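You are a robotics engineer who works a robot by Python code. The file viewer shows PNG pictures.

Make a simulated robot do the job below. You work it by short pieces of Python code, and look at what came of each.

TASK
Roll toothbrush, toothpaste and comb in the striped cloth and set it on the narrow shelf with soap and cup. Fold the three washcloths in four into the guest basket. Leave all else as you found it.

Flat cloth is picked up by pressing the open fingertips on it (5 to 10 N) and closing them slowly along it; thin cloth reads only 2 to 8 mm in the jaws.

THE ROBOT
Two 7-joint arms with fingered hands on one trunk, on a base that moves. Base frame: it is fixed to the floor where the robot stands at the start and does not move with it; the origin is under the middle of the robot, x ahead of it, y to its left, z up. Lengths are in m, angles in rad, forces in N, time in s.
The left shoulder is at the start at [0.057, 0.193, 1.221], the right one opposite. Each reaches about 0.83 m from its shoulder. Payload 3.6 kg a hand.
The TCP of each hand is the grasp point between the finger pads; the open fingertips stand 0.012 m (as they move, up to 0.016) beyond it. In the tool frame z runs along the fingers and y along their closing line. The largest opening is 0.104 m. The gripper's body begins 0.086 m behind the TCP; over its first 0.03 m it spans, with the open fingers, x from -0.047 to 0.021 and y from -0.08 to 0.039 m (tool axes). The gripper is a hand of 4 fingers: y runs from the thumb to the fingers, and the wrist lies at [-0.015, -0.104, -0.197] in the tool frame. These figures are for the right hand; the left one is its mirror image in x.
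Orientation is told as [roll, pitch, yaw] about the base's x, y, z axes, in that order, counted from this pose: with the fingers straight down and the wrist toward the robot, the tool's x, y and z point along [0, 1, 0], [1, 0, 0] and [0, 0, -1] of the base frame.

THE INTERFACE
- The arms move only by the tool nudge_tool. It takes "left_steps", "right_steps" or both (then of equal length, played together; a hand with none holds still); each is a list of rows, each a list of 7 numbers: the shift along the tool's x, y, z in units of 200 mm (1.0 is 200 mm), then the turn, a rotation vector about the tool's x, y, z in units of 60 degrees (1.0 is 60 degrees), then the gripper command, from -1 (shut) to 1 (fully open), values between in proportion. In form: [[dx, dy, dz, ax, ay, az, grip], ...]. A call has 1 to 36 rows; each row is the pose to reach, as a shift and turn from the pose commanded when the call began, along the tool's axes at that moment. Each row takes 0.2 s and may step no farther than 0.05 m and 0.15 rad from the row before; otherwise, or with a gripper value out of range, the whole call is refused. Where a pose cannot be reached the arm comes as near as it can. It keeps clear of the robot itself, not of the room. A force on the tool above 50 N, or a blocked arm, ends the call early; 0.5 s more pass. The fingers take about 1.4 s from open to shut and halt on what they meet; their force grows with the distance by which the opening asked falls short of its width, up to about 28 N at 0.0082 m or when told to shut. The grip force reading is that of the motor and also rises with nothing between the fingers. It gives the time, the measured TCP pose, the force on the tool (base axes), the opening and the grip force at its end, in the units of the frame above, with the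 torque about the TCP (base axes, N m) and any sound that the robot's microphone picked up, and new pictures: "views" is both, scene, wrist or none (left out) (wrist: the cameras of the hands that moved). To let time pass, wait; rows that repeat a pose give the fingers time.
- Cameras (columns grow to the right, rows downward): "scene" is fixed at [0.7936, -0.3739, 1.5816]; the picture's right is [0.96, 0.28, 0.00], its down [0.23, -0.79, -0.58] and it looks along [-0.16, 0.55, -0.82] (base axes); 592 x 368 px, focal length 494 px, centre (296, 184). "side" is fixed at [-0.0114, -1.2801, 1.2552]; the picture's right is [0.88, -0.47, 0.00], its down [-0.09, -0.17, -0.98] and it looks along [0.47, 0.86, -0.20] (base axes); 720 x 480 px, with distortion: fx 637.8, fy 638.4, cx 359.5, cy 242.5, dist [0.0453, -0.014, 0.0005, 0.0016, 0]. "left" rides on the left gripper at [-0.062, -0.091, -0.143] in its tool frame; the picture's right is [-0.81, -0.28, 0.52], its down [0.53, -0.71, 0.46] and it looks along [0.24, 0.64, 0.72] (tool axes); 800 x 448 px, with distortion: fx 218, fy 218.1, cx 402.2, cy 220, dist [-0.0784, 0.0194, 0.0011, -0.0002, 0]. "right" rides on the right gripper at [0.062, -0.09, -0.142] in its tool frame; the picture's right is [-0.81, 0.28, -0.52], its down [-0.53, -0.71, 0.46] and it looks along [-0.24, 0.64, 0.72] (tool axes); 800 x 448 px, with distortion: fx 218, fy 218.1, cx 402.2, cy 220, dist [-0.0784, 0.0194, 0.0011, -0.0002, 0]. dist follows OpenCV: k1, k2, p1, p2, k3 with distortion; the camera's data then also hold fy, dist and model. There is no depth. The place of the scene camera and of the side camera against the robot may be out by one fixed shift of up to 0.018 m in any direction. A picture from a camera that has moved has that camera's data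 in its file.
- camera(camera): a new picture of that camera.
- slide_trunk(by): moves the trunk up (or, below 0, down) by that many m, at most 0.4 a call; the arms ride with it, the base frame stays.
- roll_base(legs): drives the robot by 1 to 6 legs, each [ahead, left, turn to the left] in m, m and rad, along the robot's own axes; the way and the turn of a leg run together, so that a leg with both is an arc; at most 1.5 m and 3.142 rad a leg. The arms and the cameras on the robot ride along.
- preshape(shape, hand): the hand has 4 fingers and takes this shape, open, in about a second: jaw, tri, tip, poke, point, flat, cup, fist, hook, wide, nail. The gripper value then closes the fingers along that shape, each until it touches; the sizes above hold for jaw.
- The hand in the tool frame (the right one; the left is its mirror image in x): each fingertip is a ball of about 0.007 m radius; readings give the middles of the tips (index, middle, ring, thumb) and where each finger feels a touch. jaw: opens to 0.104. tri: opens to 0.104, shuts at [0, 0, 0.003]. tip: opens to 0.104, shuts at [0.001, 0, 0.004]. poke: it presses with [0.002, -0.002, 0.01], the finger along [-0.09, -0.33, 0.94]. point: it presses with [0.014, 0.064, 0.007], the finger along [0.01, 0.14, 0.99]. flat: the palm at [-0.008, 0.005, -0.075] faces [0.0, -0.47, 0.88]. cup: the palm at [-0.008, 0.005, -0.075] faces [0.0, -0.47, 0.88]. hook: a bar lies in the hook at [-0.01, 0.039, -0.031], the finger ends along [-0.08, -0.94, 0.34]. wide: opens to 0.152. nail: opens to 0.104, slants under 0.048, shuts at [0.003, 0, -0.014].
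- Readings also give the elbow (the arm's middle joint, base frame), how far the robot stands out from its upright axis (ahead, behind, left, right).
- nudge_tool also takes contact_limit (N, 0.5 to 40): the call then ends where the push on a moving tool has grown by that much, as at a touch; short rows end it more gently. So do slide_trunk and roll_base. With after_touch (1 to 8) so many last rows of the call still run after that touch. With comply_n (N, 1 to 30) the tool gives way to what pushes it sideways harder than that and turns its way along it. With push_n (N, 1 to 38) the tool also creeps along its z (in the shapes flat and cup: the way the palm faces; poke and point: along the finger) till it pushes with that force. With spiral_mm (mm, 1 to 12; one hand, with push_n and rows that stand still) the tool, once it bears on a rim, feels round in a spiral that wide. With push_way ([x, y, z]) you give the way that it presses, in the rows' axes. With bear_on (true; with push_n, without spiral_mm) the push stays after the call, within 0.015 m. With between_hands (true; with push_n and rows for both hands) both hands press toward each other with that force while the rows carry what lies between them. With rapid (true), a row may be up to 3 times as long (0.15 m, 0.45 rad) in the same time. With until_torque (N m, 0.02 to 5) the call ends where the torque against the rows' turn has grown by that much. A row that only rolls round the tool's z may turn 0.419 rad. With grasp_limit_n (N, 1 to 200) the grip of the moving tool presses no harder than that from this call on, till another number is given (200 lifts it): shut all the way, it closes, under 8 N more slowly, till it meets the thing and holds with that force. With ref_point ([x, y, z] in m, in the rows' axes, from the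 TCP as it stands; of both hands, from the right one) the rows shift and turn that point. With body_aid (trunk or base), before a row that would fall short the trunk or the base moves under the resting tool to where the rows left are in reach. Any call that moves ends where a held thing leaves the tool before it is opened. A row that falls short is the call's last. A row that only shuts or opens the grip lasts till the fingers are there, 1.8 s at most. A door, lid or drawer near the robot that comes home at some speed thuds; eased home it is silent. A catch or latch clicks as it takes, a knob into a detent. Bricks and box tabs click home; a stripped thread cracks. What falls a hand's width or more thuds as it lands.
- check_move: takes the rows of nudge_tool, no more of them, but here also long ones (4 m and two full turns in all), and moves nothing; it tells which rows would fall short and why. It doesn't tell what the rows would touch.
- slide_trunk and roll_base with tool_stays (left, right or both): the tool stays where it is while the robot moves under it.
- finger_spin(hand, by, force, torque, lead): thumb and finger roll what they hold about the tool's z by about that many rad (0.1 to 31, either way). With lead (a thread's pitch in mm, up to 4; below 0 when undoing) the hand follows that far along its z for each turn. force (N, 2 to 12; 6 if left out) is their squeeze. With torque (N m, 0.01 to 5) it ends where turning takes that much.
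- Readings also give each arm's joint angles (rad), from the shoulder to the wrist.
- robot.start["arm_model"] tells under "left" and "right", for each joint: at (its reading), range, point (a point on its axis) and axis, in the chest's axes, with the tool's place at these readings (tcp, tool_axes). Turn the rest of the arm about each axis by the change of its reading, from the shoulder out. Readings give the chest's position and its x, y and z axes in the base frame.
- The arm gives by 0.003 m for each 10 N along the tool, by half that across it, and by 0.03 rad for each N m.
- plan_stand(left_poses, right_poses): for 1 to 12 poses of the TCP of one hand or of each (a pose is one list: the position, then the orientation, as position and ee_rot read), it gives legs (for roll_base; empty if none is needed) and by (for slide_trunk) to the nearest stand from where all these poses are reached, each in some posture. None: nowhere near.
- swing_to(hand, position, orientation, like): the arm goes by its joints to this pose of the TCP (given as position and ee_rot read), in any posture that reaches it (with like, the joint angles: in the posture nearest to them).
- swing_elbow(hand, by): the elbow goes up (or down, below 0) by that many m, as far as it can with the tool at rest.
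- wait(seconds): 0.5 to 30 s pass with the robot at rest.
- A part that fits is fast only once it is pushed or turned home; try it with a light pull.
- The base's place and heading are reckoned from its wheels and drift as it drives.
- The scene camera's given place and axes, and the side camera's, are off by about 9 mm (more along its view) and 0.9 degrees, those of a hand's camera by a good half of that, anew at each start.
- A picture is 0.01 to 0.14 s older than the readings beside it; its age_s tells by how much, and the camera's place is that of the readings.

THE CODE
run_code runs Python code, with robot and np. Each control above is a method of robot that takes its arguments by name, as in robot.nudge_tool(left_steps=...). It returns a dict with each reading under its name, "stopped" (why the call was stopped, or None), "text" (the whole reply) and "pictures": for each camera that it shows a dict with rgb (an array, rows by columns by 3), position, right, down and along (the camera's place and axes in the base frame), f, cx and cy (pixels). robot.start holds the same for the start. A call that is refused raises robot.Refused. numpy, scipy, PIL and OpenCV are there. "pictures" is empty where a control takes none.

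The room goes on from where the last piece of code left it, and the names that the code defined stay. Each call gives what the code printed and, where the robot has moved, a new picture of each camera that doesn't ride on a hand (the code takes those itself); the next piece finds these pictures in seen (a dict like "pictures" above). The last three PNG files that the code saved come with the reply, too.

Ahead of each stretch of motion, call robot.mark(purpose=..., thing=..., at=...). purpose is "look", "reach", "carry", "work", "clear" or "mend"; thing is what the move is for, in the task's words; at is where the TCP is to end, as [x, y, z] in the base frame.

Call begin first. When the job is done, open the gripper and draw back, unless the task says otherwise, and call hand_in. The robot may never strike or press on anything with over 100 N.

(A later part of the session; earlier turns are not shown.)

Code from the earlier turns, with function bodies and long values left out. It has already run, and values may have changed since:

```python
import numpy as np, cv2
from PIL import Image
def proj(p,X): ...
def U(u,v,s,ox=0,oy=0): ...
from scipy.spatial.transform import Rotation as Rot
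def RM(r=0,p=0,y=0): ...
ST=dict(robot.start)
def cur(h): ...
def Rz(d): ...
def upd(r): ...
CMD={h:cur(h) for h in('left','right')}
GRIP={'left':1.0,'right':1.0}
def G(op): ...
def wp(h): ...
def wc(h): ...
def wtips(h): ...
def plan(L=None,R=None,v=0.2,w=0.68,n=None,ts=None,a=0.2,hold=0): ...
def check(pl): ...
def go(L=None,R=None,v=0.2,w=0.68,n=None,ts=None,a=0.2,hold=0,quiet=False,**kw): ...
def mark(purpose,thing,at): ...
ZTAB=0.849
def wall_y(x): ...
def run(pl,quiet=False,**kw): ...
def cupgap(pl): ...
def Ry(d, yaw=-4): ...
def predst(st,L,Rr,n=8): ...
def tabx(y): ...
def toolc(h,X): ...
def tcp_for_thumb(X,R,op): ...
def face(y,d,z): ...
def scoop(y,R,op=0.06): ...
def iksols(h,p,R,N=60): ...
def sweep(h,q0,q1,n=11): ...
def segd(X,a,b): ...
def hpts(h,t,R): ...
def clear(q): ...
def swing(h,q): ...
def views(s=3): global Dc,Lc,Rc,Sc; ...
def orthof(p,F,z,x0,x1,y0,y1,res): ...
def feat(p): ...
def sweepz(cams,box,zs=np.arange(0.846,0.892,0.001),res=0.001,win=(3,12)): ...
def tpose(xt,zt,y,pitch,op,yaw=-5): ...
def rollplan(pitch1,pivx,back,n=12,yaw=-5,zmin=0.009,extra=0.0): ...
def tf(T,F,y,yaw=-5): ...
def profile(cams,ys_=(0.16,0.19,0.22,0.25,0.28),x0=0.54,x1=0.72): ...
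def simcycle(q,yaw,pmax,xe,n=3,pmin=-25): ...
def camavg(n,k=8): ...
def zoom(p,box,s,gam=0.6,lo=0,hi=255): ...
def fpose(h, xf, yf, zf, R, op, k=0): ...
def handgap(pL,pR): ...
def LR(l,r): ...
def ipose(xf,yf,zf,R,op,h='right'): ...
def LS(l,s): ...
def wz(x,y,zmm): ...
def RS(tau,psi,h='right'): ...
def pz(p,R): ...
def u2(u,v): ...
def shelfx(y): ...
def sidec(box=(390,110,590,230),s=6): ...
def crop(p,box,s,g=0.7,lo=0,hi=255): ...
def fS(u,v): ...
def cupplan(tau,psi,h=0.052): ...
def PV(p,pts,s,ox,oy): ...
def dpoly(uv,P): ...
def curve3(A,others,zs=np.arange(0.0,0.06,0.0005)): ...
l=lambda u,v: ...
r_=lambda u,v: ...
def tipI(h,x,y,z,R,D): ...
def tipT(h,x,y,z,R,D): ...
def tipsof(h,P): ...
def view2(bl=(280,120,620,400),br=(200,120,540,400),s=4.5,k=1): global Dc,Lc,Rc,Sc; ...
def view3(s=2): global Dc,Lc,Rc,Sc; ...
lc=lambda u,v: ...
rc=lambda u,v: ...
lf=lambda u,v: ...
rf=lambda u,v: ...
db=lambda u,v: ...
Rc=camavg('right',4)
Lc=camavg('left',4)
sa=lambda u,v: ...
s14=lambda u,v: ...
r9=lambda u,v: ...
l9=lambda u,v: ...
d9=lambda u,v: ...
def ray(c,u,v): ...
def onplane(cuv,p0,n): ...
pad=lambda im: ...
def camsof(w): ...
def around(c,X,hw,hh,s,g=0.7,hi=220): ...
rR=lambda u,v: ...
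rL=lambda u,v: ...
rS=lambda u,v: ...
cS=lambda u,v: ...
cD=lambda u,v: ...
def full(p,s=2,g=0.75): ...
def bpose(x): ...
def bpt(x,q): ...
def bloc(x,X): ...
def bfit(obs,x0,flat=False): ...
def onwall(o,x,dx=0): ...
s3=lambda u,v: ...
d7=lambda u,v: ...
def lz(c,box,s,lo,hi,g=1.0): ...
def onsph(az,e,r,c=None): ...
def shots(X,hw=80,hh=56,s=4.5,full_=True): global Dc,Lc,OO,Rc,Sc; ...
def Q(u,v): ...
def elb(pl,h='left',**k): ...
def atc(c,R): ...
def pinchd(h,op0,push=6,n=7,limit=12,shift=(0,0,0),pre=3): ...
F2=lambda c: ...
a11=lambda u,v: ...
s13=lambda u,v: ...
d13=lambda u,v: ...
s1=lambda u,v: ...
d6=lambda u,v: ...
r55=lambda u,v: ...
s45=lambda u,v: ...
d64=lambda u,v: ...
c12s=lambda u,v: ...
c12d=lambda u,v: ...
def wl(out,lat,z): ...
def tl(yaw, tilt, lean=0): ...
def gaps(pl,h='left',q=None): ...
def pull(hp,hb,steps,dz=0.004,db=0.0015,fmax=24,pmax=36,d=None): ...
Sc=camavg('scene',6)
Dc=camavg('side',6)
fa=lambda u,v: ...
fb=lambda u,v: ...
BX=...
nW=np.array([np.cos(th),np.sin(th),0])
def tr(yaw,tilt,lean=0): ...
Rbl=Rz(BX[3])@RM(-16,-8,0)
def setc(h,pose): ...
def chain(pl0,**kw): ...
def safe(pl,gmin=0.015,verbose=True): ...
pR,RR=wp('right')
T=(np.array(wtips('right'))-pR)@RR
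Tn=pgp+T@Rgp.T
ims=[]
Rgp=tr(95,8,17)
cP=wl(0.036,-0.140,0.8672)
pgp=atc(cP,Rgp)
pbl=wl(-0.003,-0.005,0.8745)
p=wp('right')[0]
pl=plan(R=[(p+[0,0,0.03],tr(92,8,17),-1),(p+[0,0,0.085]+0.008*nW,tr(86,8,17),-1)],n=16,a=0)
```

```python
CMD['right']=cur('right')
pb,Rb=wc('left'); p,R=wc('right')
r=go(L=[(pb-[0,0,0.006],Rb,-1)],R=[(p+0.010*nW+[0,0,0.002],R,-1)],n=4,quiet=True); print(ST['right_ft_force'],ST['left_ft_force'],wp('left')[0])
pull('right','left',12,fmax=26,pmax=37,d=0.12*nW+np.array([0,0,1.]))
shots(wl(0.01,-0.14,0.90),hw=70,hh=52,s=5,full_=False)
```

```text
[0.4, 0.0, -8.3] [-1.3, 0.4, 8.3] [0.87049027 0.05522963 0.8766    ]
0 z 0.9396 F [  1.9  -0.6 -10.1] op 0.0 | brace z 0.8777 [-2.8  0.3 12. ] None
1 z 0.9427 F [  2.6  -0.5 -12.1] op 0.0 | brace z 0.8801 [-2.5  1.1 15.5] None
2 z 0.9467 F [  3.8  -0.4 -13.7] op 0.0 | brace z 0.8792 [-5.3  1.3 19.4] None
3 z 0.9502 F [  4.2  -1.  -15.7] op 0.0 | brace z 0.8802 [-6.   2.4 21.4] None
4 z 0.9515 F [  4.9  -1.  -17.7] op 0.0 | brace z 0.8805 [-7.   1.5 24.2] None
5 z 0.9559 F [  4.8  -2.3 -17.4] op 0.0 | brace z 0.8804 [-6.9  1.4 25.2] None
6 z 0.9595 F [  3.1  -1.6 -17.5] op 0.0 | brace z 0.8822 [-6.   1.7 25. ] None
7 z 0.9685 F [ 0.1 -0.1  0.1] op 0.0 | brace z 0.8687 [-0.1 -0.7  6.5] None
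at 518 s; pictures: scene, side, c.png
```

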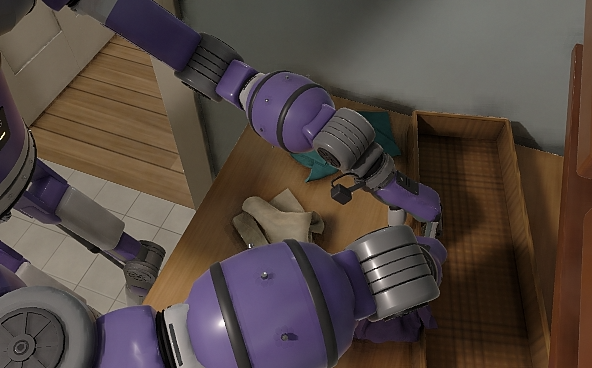

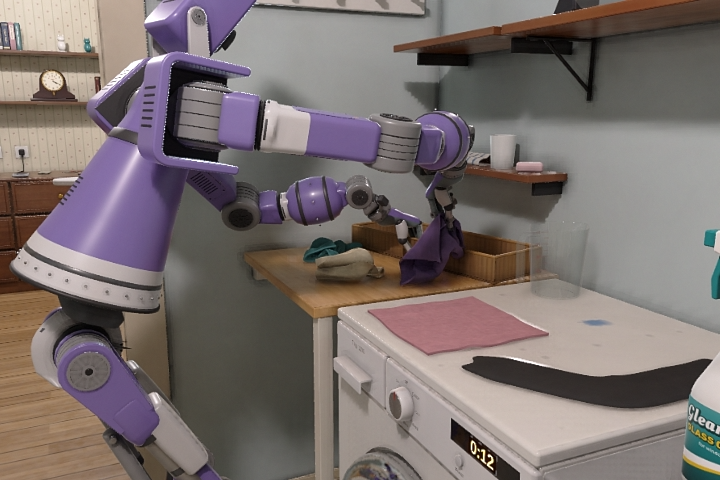

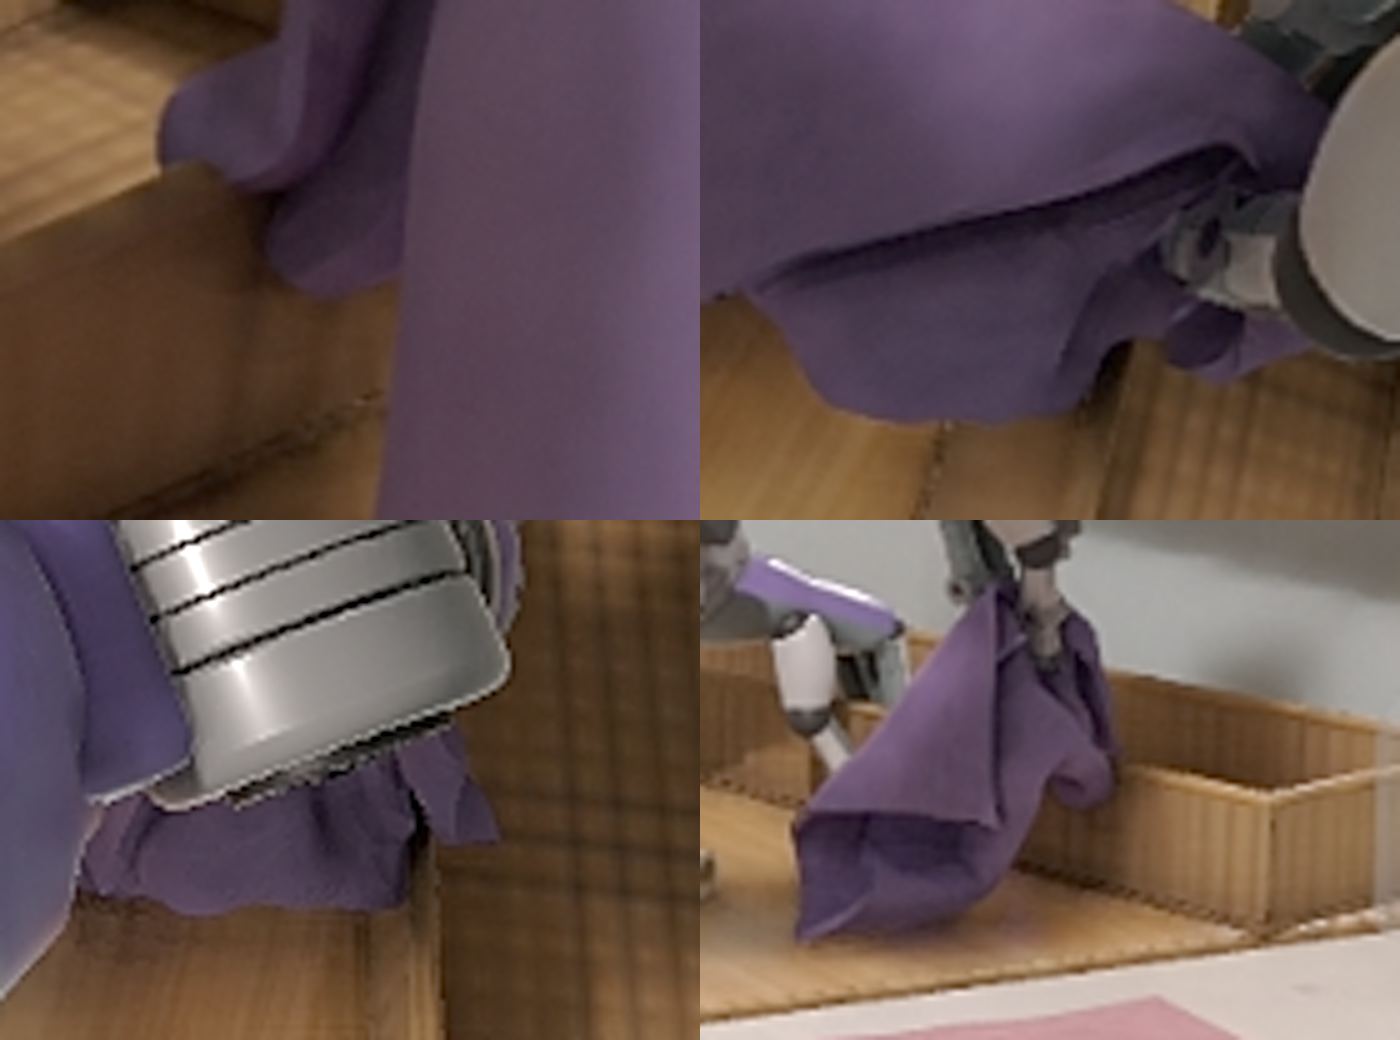

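```python
pb,Rb=wc('left'); p,R=wc('right')
pl=plan(L=[(pb+[0,0,0.004],Rb,-1)],R=[(p+[0,0,0.06]-0.004*nW,tr(80,8,16),-1)],n=12)
if safe(pl):
    r=run(pl,contact_limit=12)
    shots(wl(0.01,-0.14,0.94),hw=70,hh=52,s=5)
```

```text
rows 12 handgap mm [63 63 64 65 66 67 69 71 73 75 77 77]
  left err 0.0001 q4 1.26..1.27 q6 -0.98..-0.97 elbow end [0.467 0.22  1.003] zmin 1.002 wall gap elbow 0.100 wrist 0.203
  right err 0.0000 q4 1.01..1.10 q6 -1.13..-1.07 elbow end [ 0.574 -0.315  1.208] zmin 1.177 
  safe: True
t 521.3 stopped: None
  l [0.8692 0.0564 0.869 ] rpy [-15.8  -8.5   8.9] F [0.1, -1.0, 0.5] op 0.0002 gf 28.0 elb [0.466 0.221 1.004] q [ 1.11  0.22 -0.64  1.29  0.26 -0.99  0.77]
  r [ 0.8639 -0.0833  1.0295] rpy [-16.1   8.1  79.9] F [-0.7, -0.3, -0.2] op 0.0 gf 12.3 elb [ 0.575 -0.314  1.209] q [ 1.91  0.44 -1.4   1.1   1.61 -1.13 -0.82]
  | left_touch: [[-0.007, 0.0035, 0.0031], [0.0108, 0.0018, 0.0025], [0.0287, 0.0029, 0.0022], [-0.0011, -0.0022, 0.0028]]
  | left joints allow a turn about the tool's z of: [1.396, -1.396]
  | right joints allow a turn about the tool's z of: [2.967, -0.524]
at 522 s; pictures: scene, side, c.png, a.png, b.png
```

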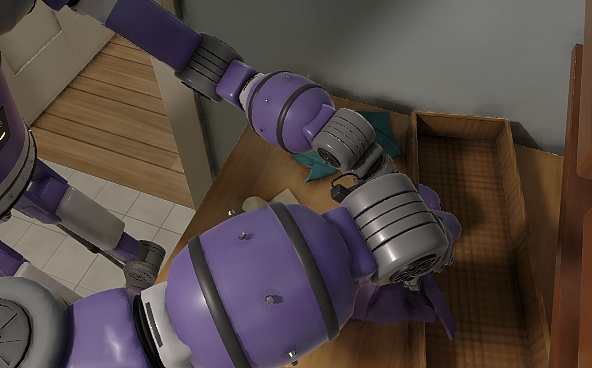

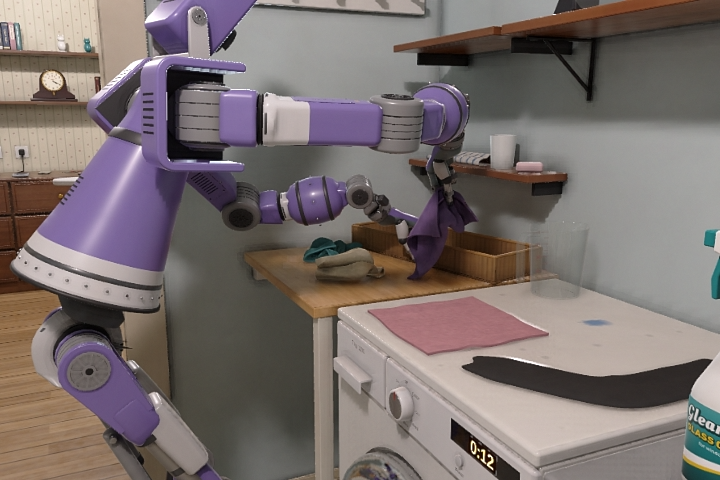

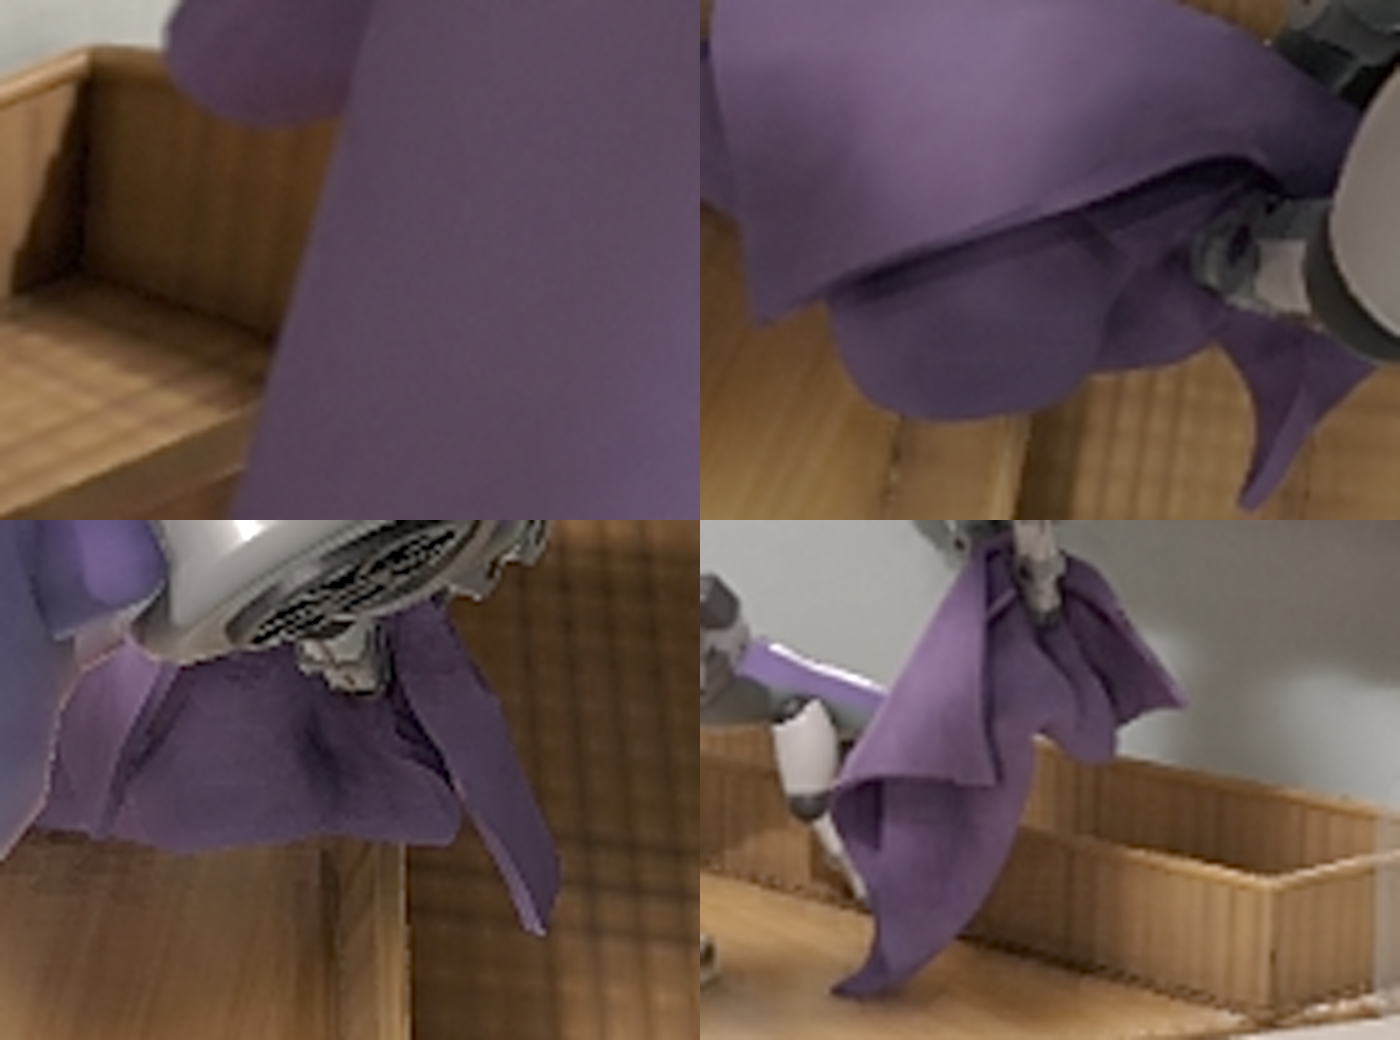

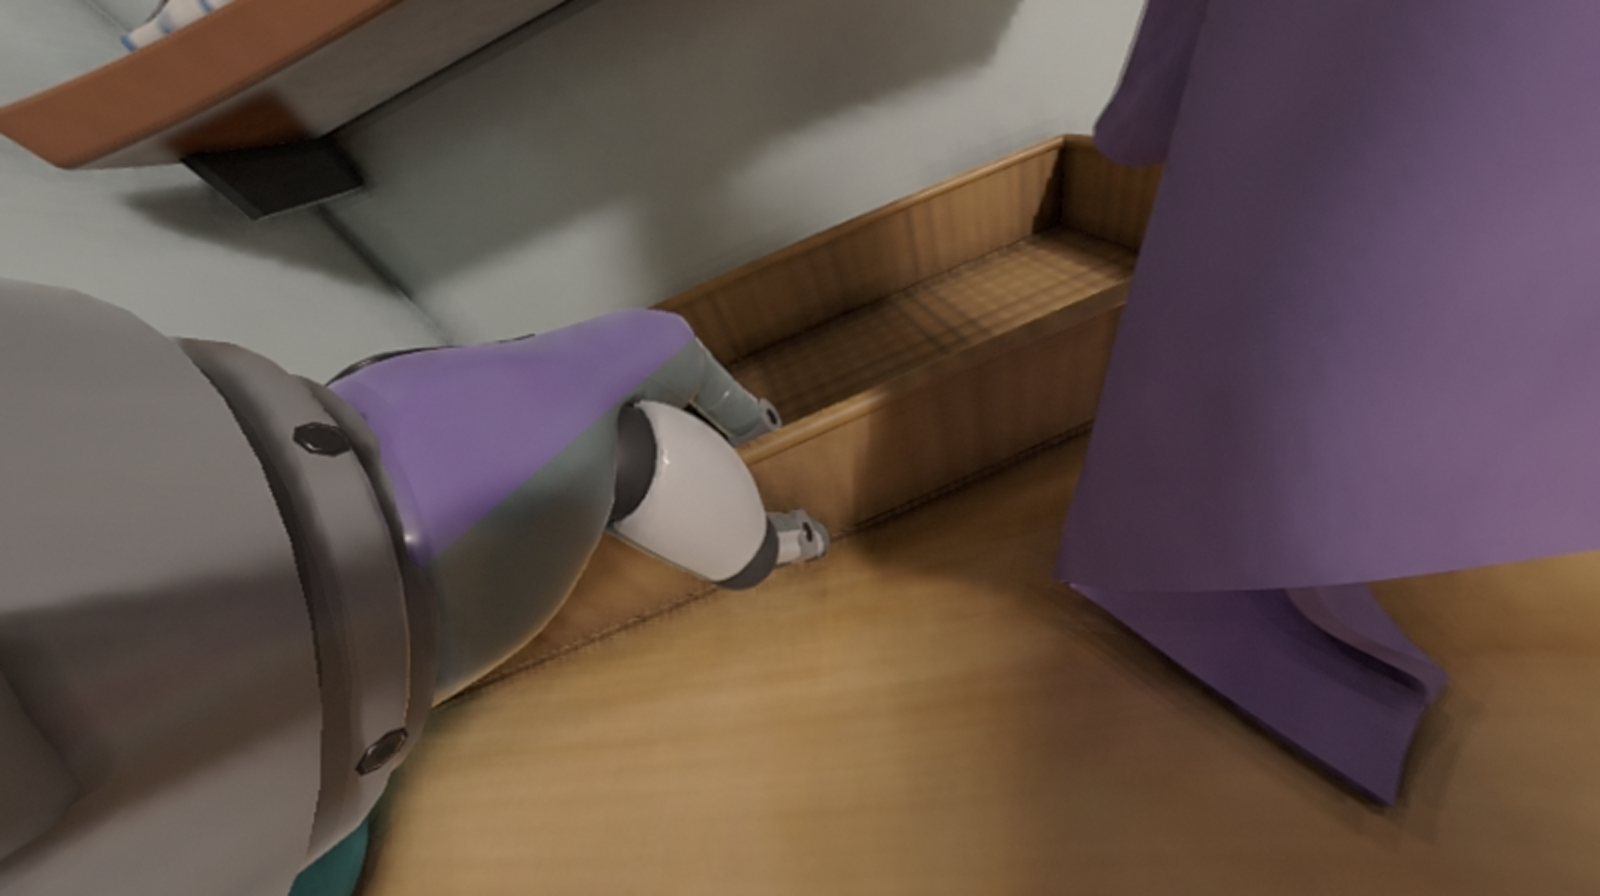

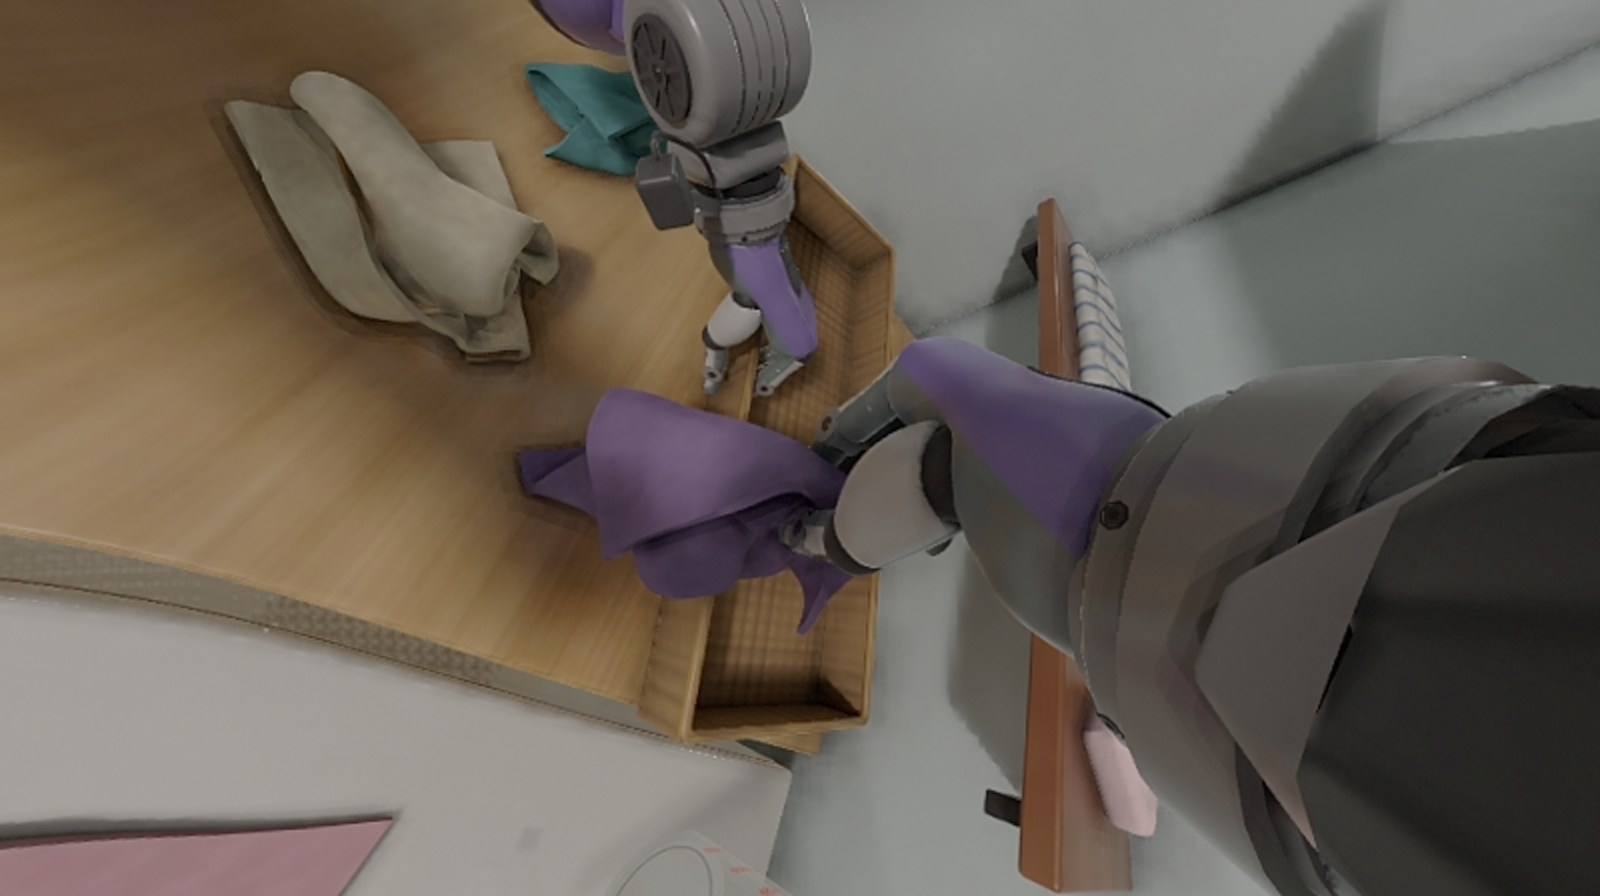

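```python
fR=F2(Rc); fL=F2(Lc)
BX=bfit([(fR(797,155),'FLt',None),(fR(895,247),'BLt',None),(fR(686,742),'FRt',None),(fR(868,722),'BRt',None),(fR(638,708),'FRb',None),(fL(1061,134),'BRt',None),((Sc,413,111),'FLt',None),((Sc,512,119.5),'BLt',None),(fL(900,517),'FLb','FRb'),(fL(500,680),'FLb','FRb')],BX,flat=True)
pL,RL=wc('left'); loc=bloc(BX,pL); print(loc)
BX0=np.array([0.9398,0.087,ZTAB,-5.07,0,0]); pT=bpt(BX0,loc); print(pT)
dth=BX0[3]-BX[3]
W=[(pL+[0.012,0.002,0.0008],Rz(-5.5)@RL,-1),(pL+(pT-pL)*[0.6,0.45,0]+[0,0,0.001],Rz(dth*0.7-3)@RL,-1),(pT+[-0.001,-0.002,0.001],Rz(dth-3)@RL,-1)]
pl=plan(L=W,R=[(np.array([0.84,-0.085,1.05]),tr(60,6,12),-1)],v=0.06); safe(pl); check(pl)
for s,(p,R,g) in zip(range(99),pl['left']):
    yaw=BX[3]+min(0,np.degrees(Rot.from_matrix(R@RL.T).as_rotvec()[2])+3); o=p-Rz(yaw)@loc; x=np.r_[o[:2],ZTAB,yaw,0,0]
    BL,FL,BR=bpt(x,'BLt'),bpt(x,'FLt'),bpt(x,'BRt'); print(s,round(yaw,1),'left gap %.3f %.3f'%(wall_y(BL[0])-BL[1],wall_y(FL[0])-FL[1]),'back gap %.3f %.3f'%(shelfx(BR[1])+0.107-BR[0],shelfx(BL[1])+0.107-BL[0]))
```

```text
basket [ 0.8689  0.0631  0.849  10.4837  0.      0.    ] res [-1.8 -0.4 -1.2  0.3  0.3  0.8 -0.7 -0.7 -0.3  0.7 -0.6  1.   1.8  3.5
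  0.4 -1.  -2.5  1.4 -1.4  0.8  0.8 -0.7 -7.3 -7.9  3.5  1.4]
[-0.00094957 -0.00657553  0.02      ]
[0.93827305 0.08053411 0.869     ]
rows 10 handgap mm [76 76 77 77 77 79 82 86 90 91]
  left err 0.0001 q4 0.46..1.28 q6 -0.99..-0.70 elbow end [0.537 0.187 1.095] zmin 1.005 wall gap elbow 0.094 wrist 0.134
  right err 0.0002 q4 1.11..1.33 q6 -1.13..-1.11 elbow end [ 0.566 -0.341  1.224] zmin 1.210 
  safe: True
check 10 rows: every row is in reach
0 10.5 left gap 0.008 0.050 back gap 0.027 0.157
1 10.5 left gap 0.008 0.049 back gap 0.023 0.153
2 8.7 left gap 0.009 0.046 back gap 0.024 0.138
3 6.0 left gap 0.012 0.041 back gap 0.026 0.117
4 3.1 left gap 0.015 0.036 back gap 0.028 0.093
5 0.5 left gap 0.018 0.031 back gap 0.029 0.070
6 -1.7 left gap 0.019 0.026 back gap 0.028 0.050
7 -3.5 left gap 0.020 0.021 back gap 0.026 0.032
8 -4.7 left gap 0.019 0.017 back gap 0.024 0.019
9 -5.1 left gap 0.019 0.015 back gap 0.023 0.015
at 522 s; pictures: scene, side
```

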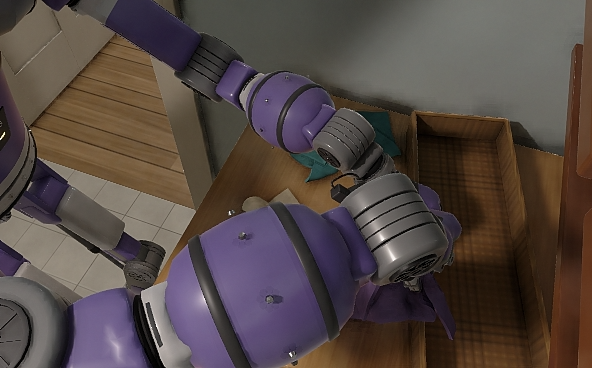

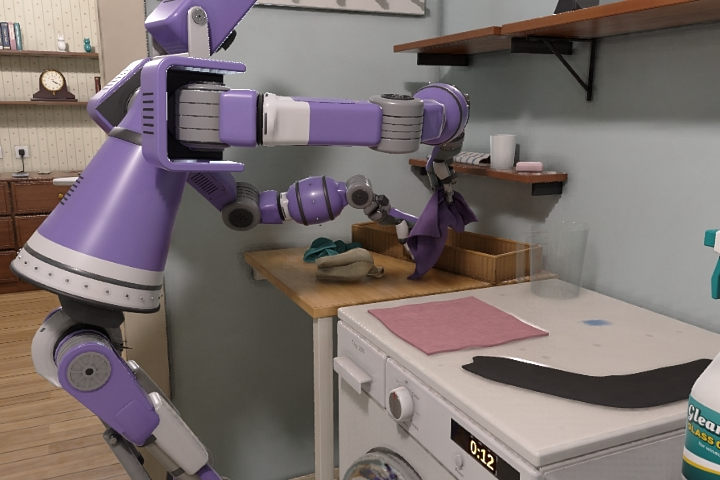

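```python
mark('mend','guest basket',list(pT))
W[-1]=(pT+[-0.005,-0.002,0.001],Rz(dth-3)@RL,-1)
pl=plan(L=W,R=[(np.array([0.845,-0.085,1.05]),tr(62,6,12),-1)],v=0.06)
r=run(pl,contact_limit=9)
print(ST['left_wrist_torque'])
shots(np.array([0.95,0.1,0.9]),hw=70,hh=52,s=5)
Image.fromarray(np.vstack([cv2.resize(full(Sc,2,0.8),(1184,736)),lz(Dc,(290,130,586,310),4,0,230,0.8)])).save('c.png')
```

```text
t 525.3 stopped: None
  l [0.9322 0.0778 0.8723] rpy [-16.   -8.5  -9.5] F [-1.5, 0.4, -1.4] op 0.0001 gf 28.0 elb [0.53  0.195 1.082] q [ 1.43  0.12 -0.62  0.58  0.93 -0.72 -0.09]
  r [ 0.846  -0.0823  1.0516] rpy [-11.9   5.9  61.7] F [-0.2, -1.1, 0.4] op 0.0 gf 13.0 elb [ 0.569 -0.334  1.222] q [ 1.96  0.51 -1.43  1.28  1.48 -1.13 -0.32]
  | left_touch: [[-0.0076, 0.0043, 0.0038], [0.0089, 0.0009, 0.0029], [0.0298, 0.0011, 0.0065], [-0.0021, -0.0022, 0.0031]]
  | left joints allow a turn about the tool's z of: [0.0, -0.873]
  | right joints allow a turn about the tool's z of: [2.618, -0.873]
[0.13, -0.03, 0.05]
at 526 s; pictures: scene, side, a.png, b.png, c.png
```

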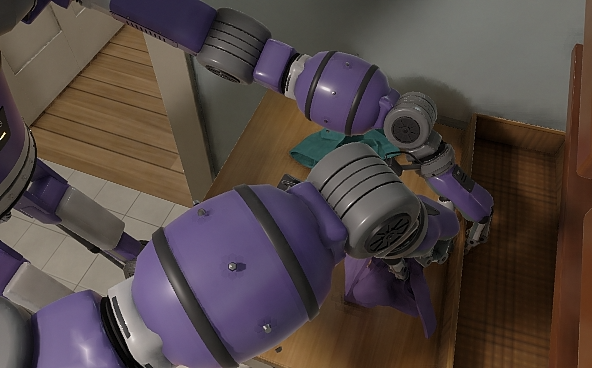

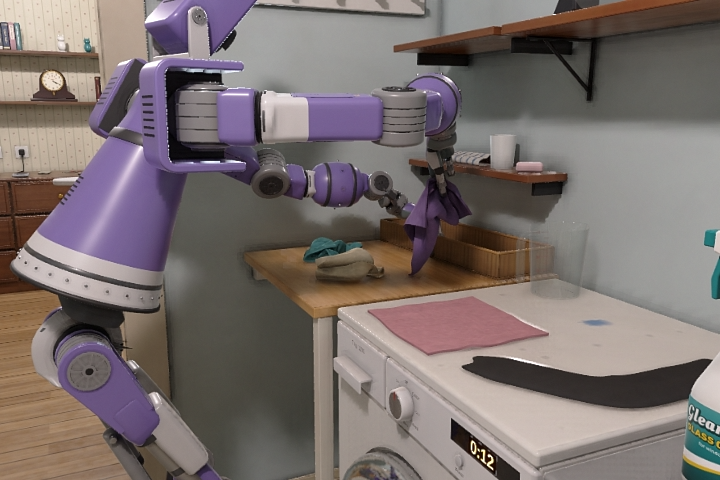

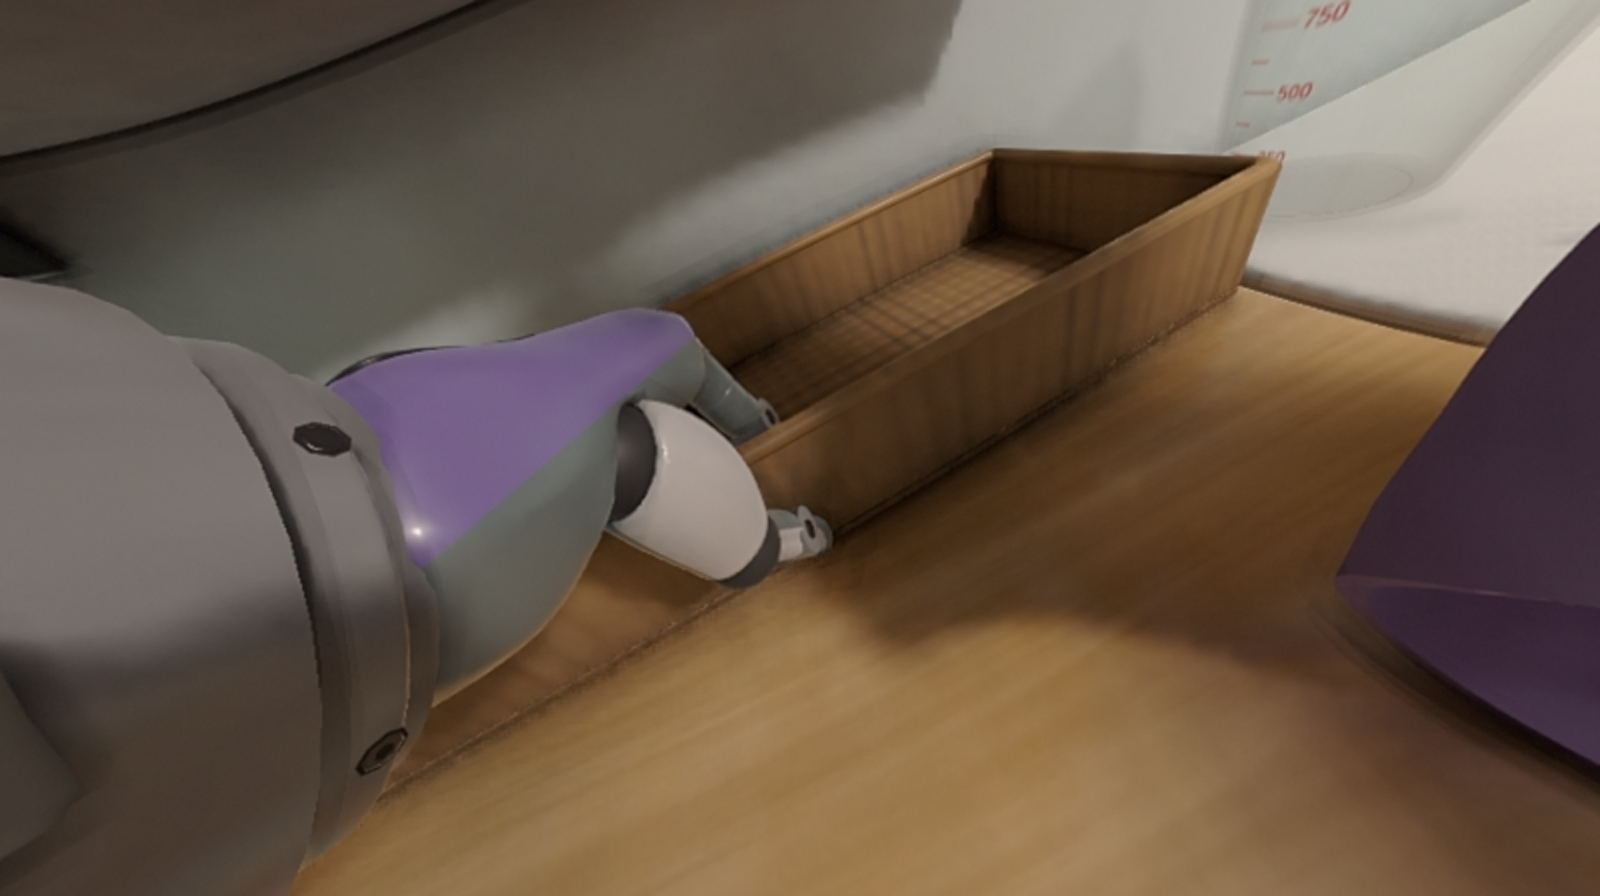

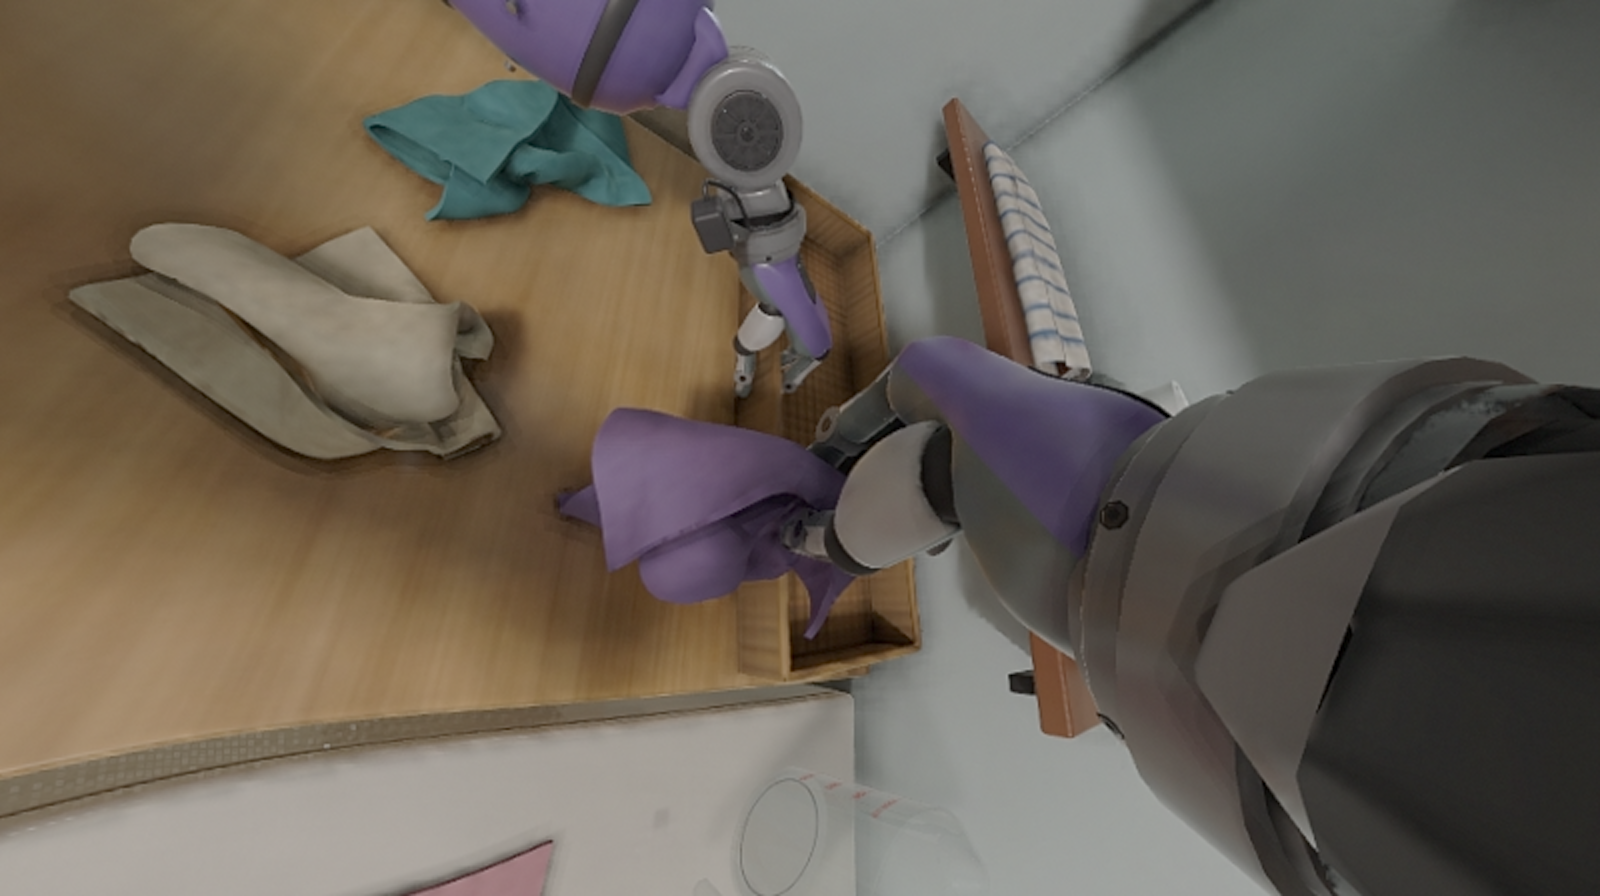

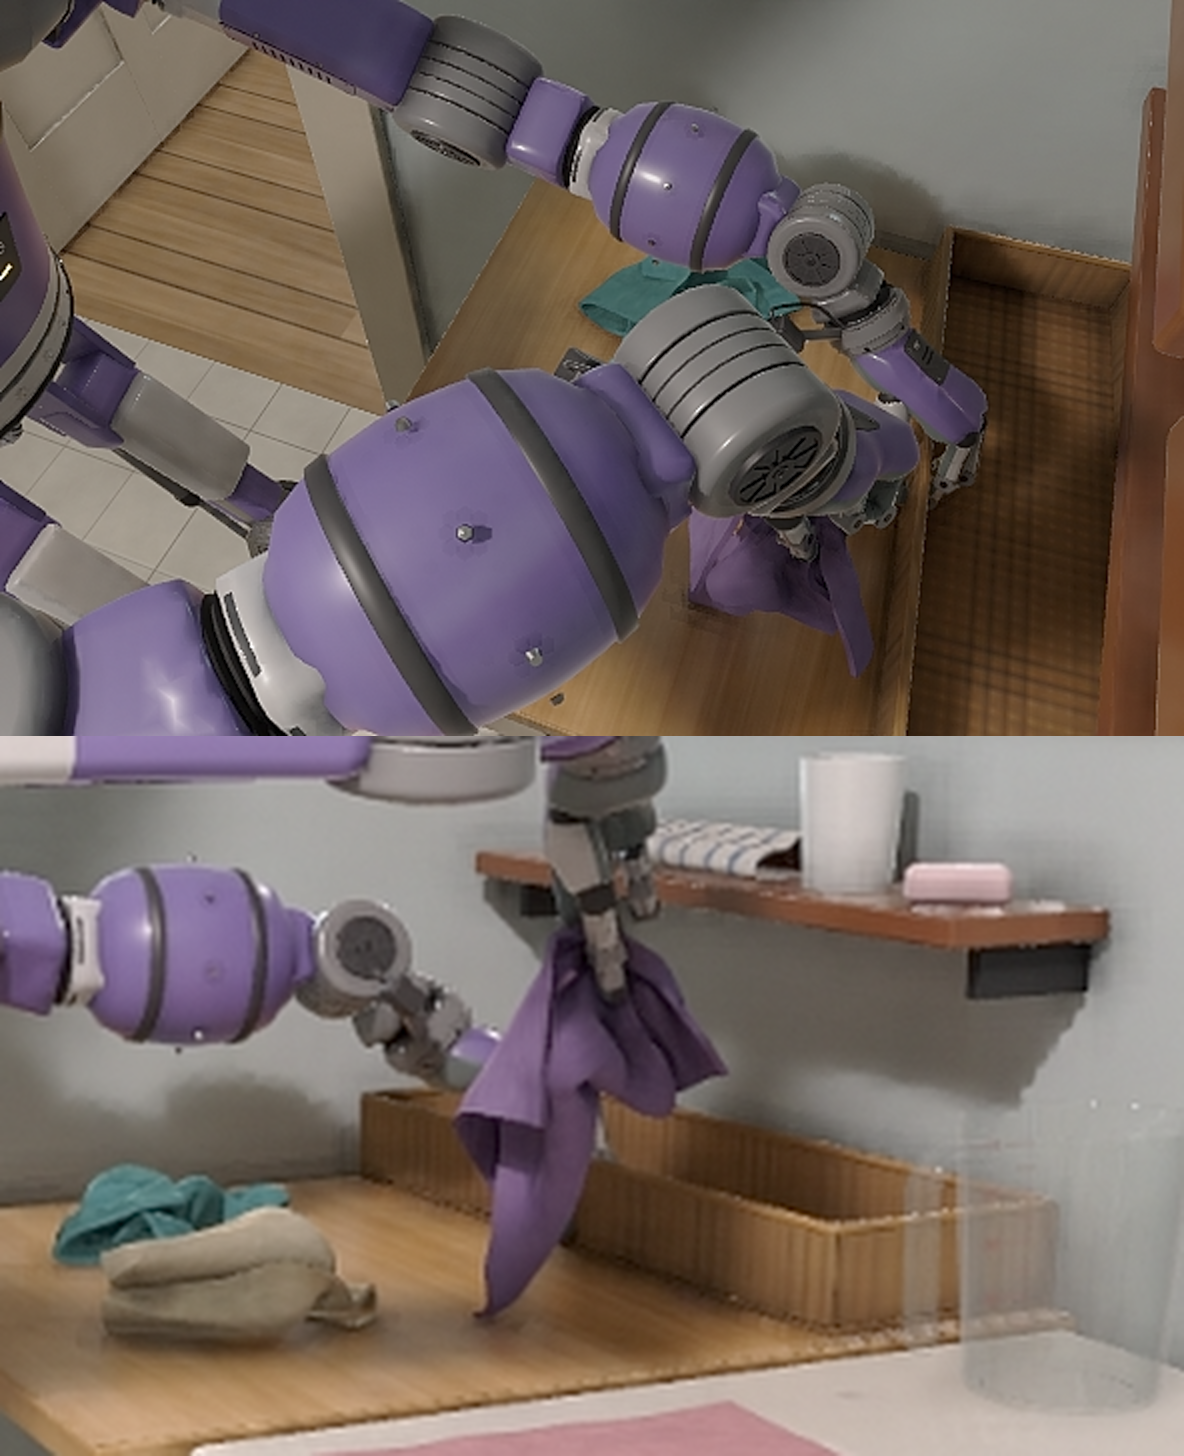

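```python
S0=robot.start['pictures']['scene']; D0=robot.start['pictures']['side']
Image.fromarray(np.vstack([np.hstack([lz(S0,(400,90,592,368),3,0,200,0.8),lz(Sc,(400,90,592,368),3,0,200,0.8)]),np.hstack([lz(D0,(365,205,557,295),3,0,230,0.8),lz(Dc,(365,205,557,295),3,0,230,0.8)])])).save('a.png')
fR=F2(Rc); fL=F2(Lc); fs=lambda u,v:(Sc,)+U(u,v,2); fd=lambda u,v:(Dc,)+U(u,v-736,4,290,130)
BX=bfit([(fR(873,235),'BLt',None),(fR(785,682),'FRt',None),(fR(920,648),'BRt',None),(fL(994,149),'BRt',None),(fL(1281,160),'FRt',None),(fs(946,226),'FLt',None),(fd(362,1093),'FLt',None),(fd(838,1228),'FRt',None)],BX,flat=True)
for k in('FLt','BLt','FRt','BRt'): print(k,bpt(BX,k).round(3),bpt(BX0,k).round(3))
```

```text
basket [0.9337 0.0829 0.849  1.1279 0.     0.    ] res [-1.8 -0.8 -3.7 -0.7  0.4 -0.6  1.1  0.6  1.4  0.4  0.1  1.1 -0.5  0.4
 -1.7  1.1  1.   1.3  2.7 -1.6  0.1  1.9 -1.9 -1.1]
FLt [0.929 0.34  0.912] [0.963 0.343 0.912]
BLt [1.096 0.343 0.912] [1.129 0.328 0.912]
FRt [ 0.939 -0.174  0.912] [ 0.917 -0.169  0.912]
BRt [ 1.106 -0.171  0.912] [ 1.083 -0.184  0.912]
at 526 s; pictures: a.png
```

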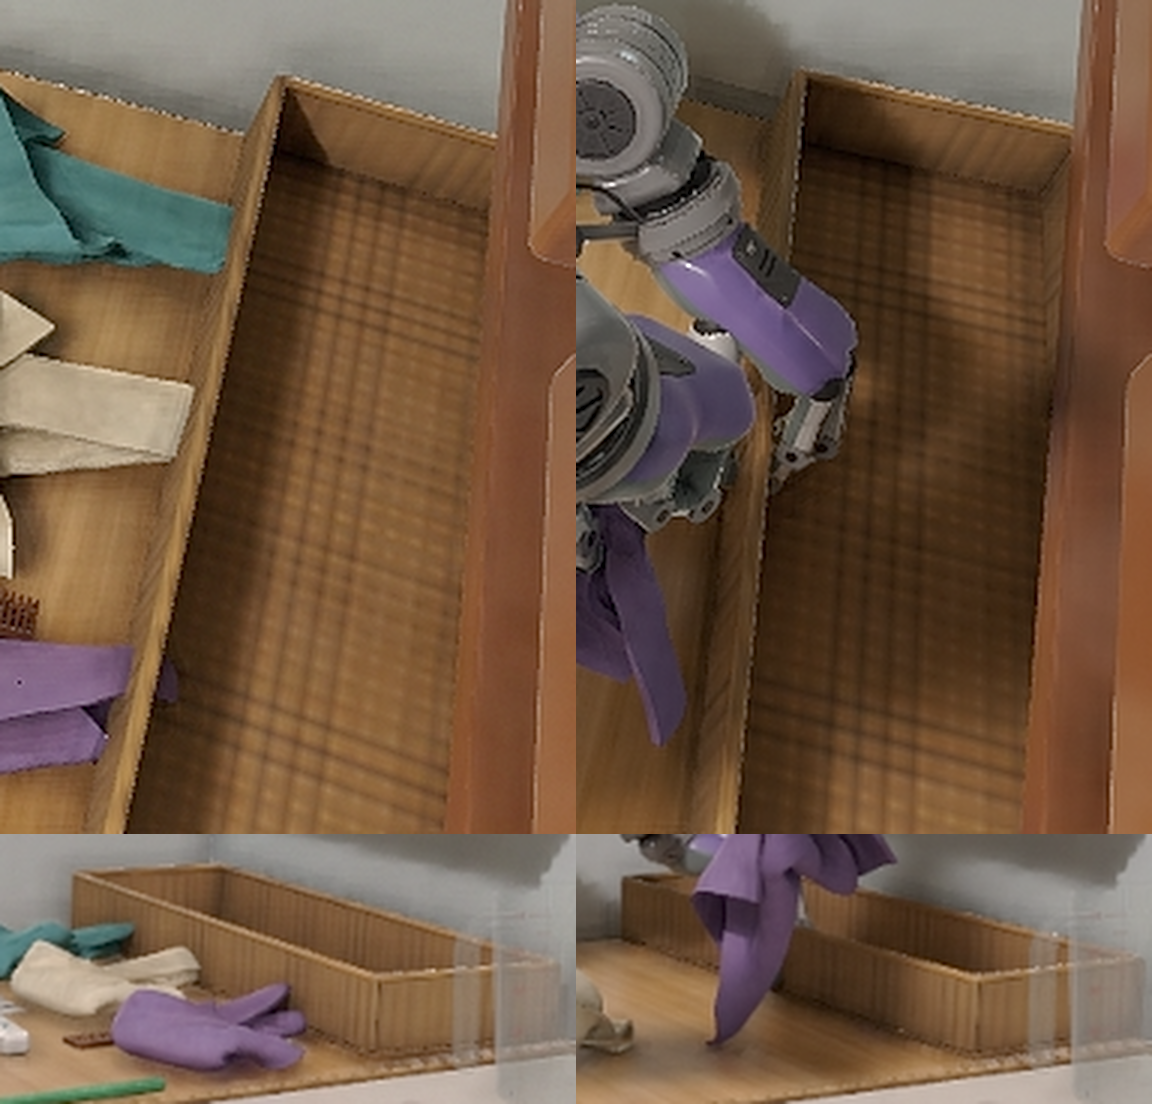

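```python
pL,RL=wc('left'); pR,RR=wc('right')
pl0={'left':[(pL+[0,0,-0.001],RL,G(0.014)),(pL+[0,0,-0.001],RL,G(0.03)),(pL+[0,0,0.006],RL,G(0.04))]}
RLh=RM(0,-8,-25)
pl=chain(pl0,L=[(pL+[-0.002,0.004,0.07],RM(-10,-12,-7),G(0.045)),(np.array([0.84,0.15,0.98]),RM(-3,-12,-14),G(0.05)),(np.array([0.70,0.19,0.985]),RLh,G(0.05))],
   R=[(np.array([0.84,-0.085,1.07]),tr(48,2,9),-1),(np.array([0.835,-0.05,1.07]),tr(22,-5,4),-1),(np.array([0.835,0.02,1.055]),RM(0,-10,0),-1)],ts=[0.3,0.62,1],v=0.18)
ok=safe(pl)
pl2=chain({'right':[pl['right'][-1]]},R=[(np.array([0.835,-0.01,0.97]),RM(0,-10,-3),-1),(np.array([0.835,-0.075,0.877]),RM(0,-8,-4),-1)],v=0.13); pl2={'right':pl2['right'][1:]}
print([round(float(handgap(pl['left'][-1],b)),3) for b in pl2['right']]); check(pl)
```

```text
rows 20 handgap mm [ 92  92  89  88  86  83  81  81  82  96 117 124 117 112 109 110 115 107
 100  98]
  left err 0.0002 q4 0.54..2.08 q6 -1.18..-0.72 elbow end [0.361 0.415 1.077] zmin 1.056 wall gap elbow -0.088 wrist 0.058
  right err 0.0001 q4 1.28..1.57 q6 -1.38..-1.10 elbow end [ 0.586 -0.262  1.221] zmin 1.221 
  safe: False
[0.096, 0.089, 0.082, 0.08, 0.082, 0.088, 0.093, 0.103, 0.117, 0.129, 0.133]
check 20 rows: every row is in reach
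at 526 s; pictures: scene, side
```

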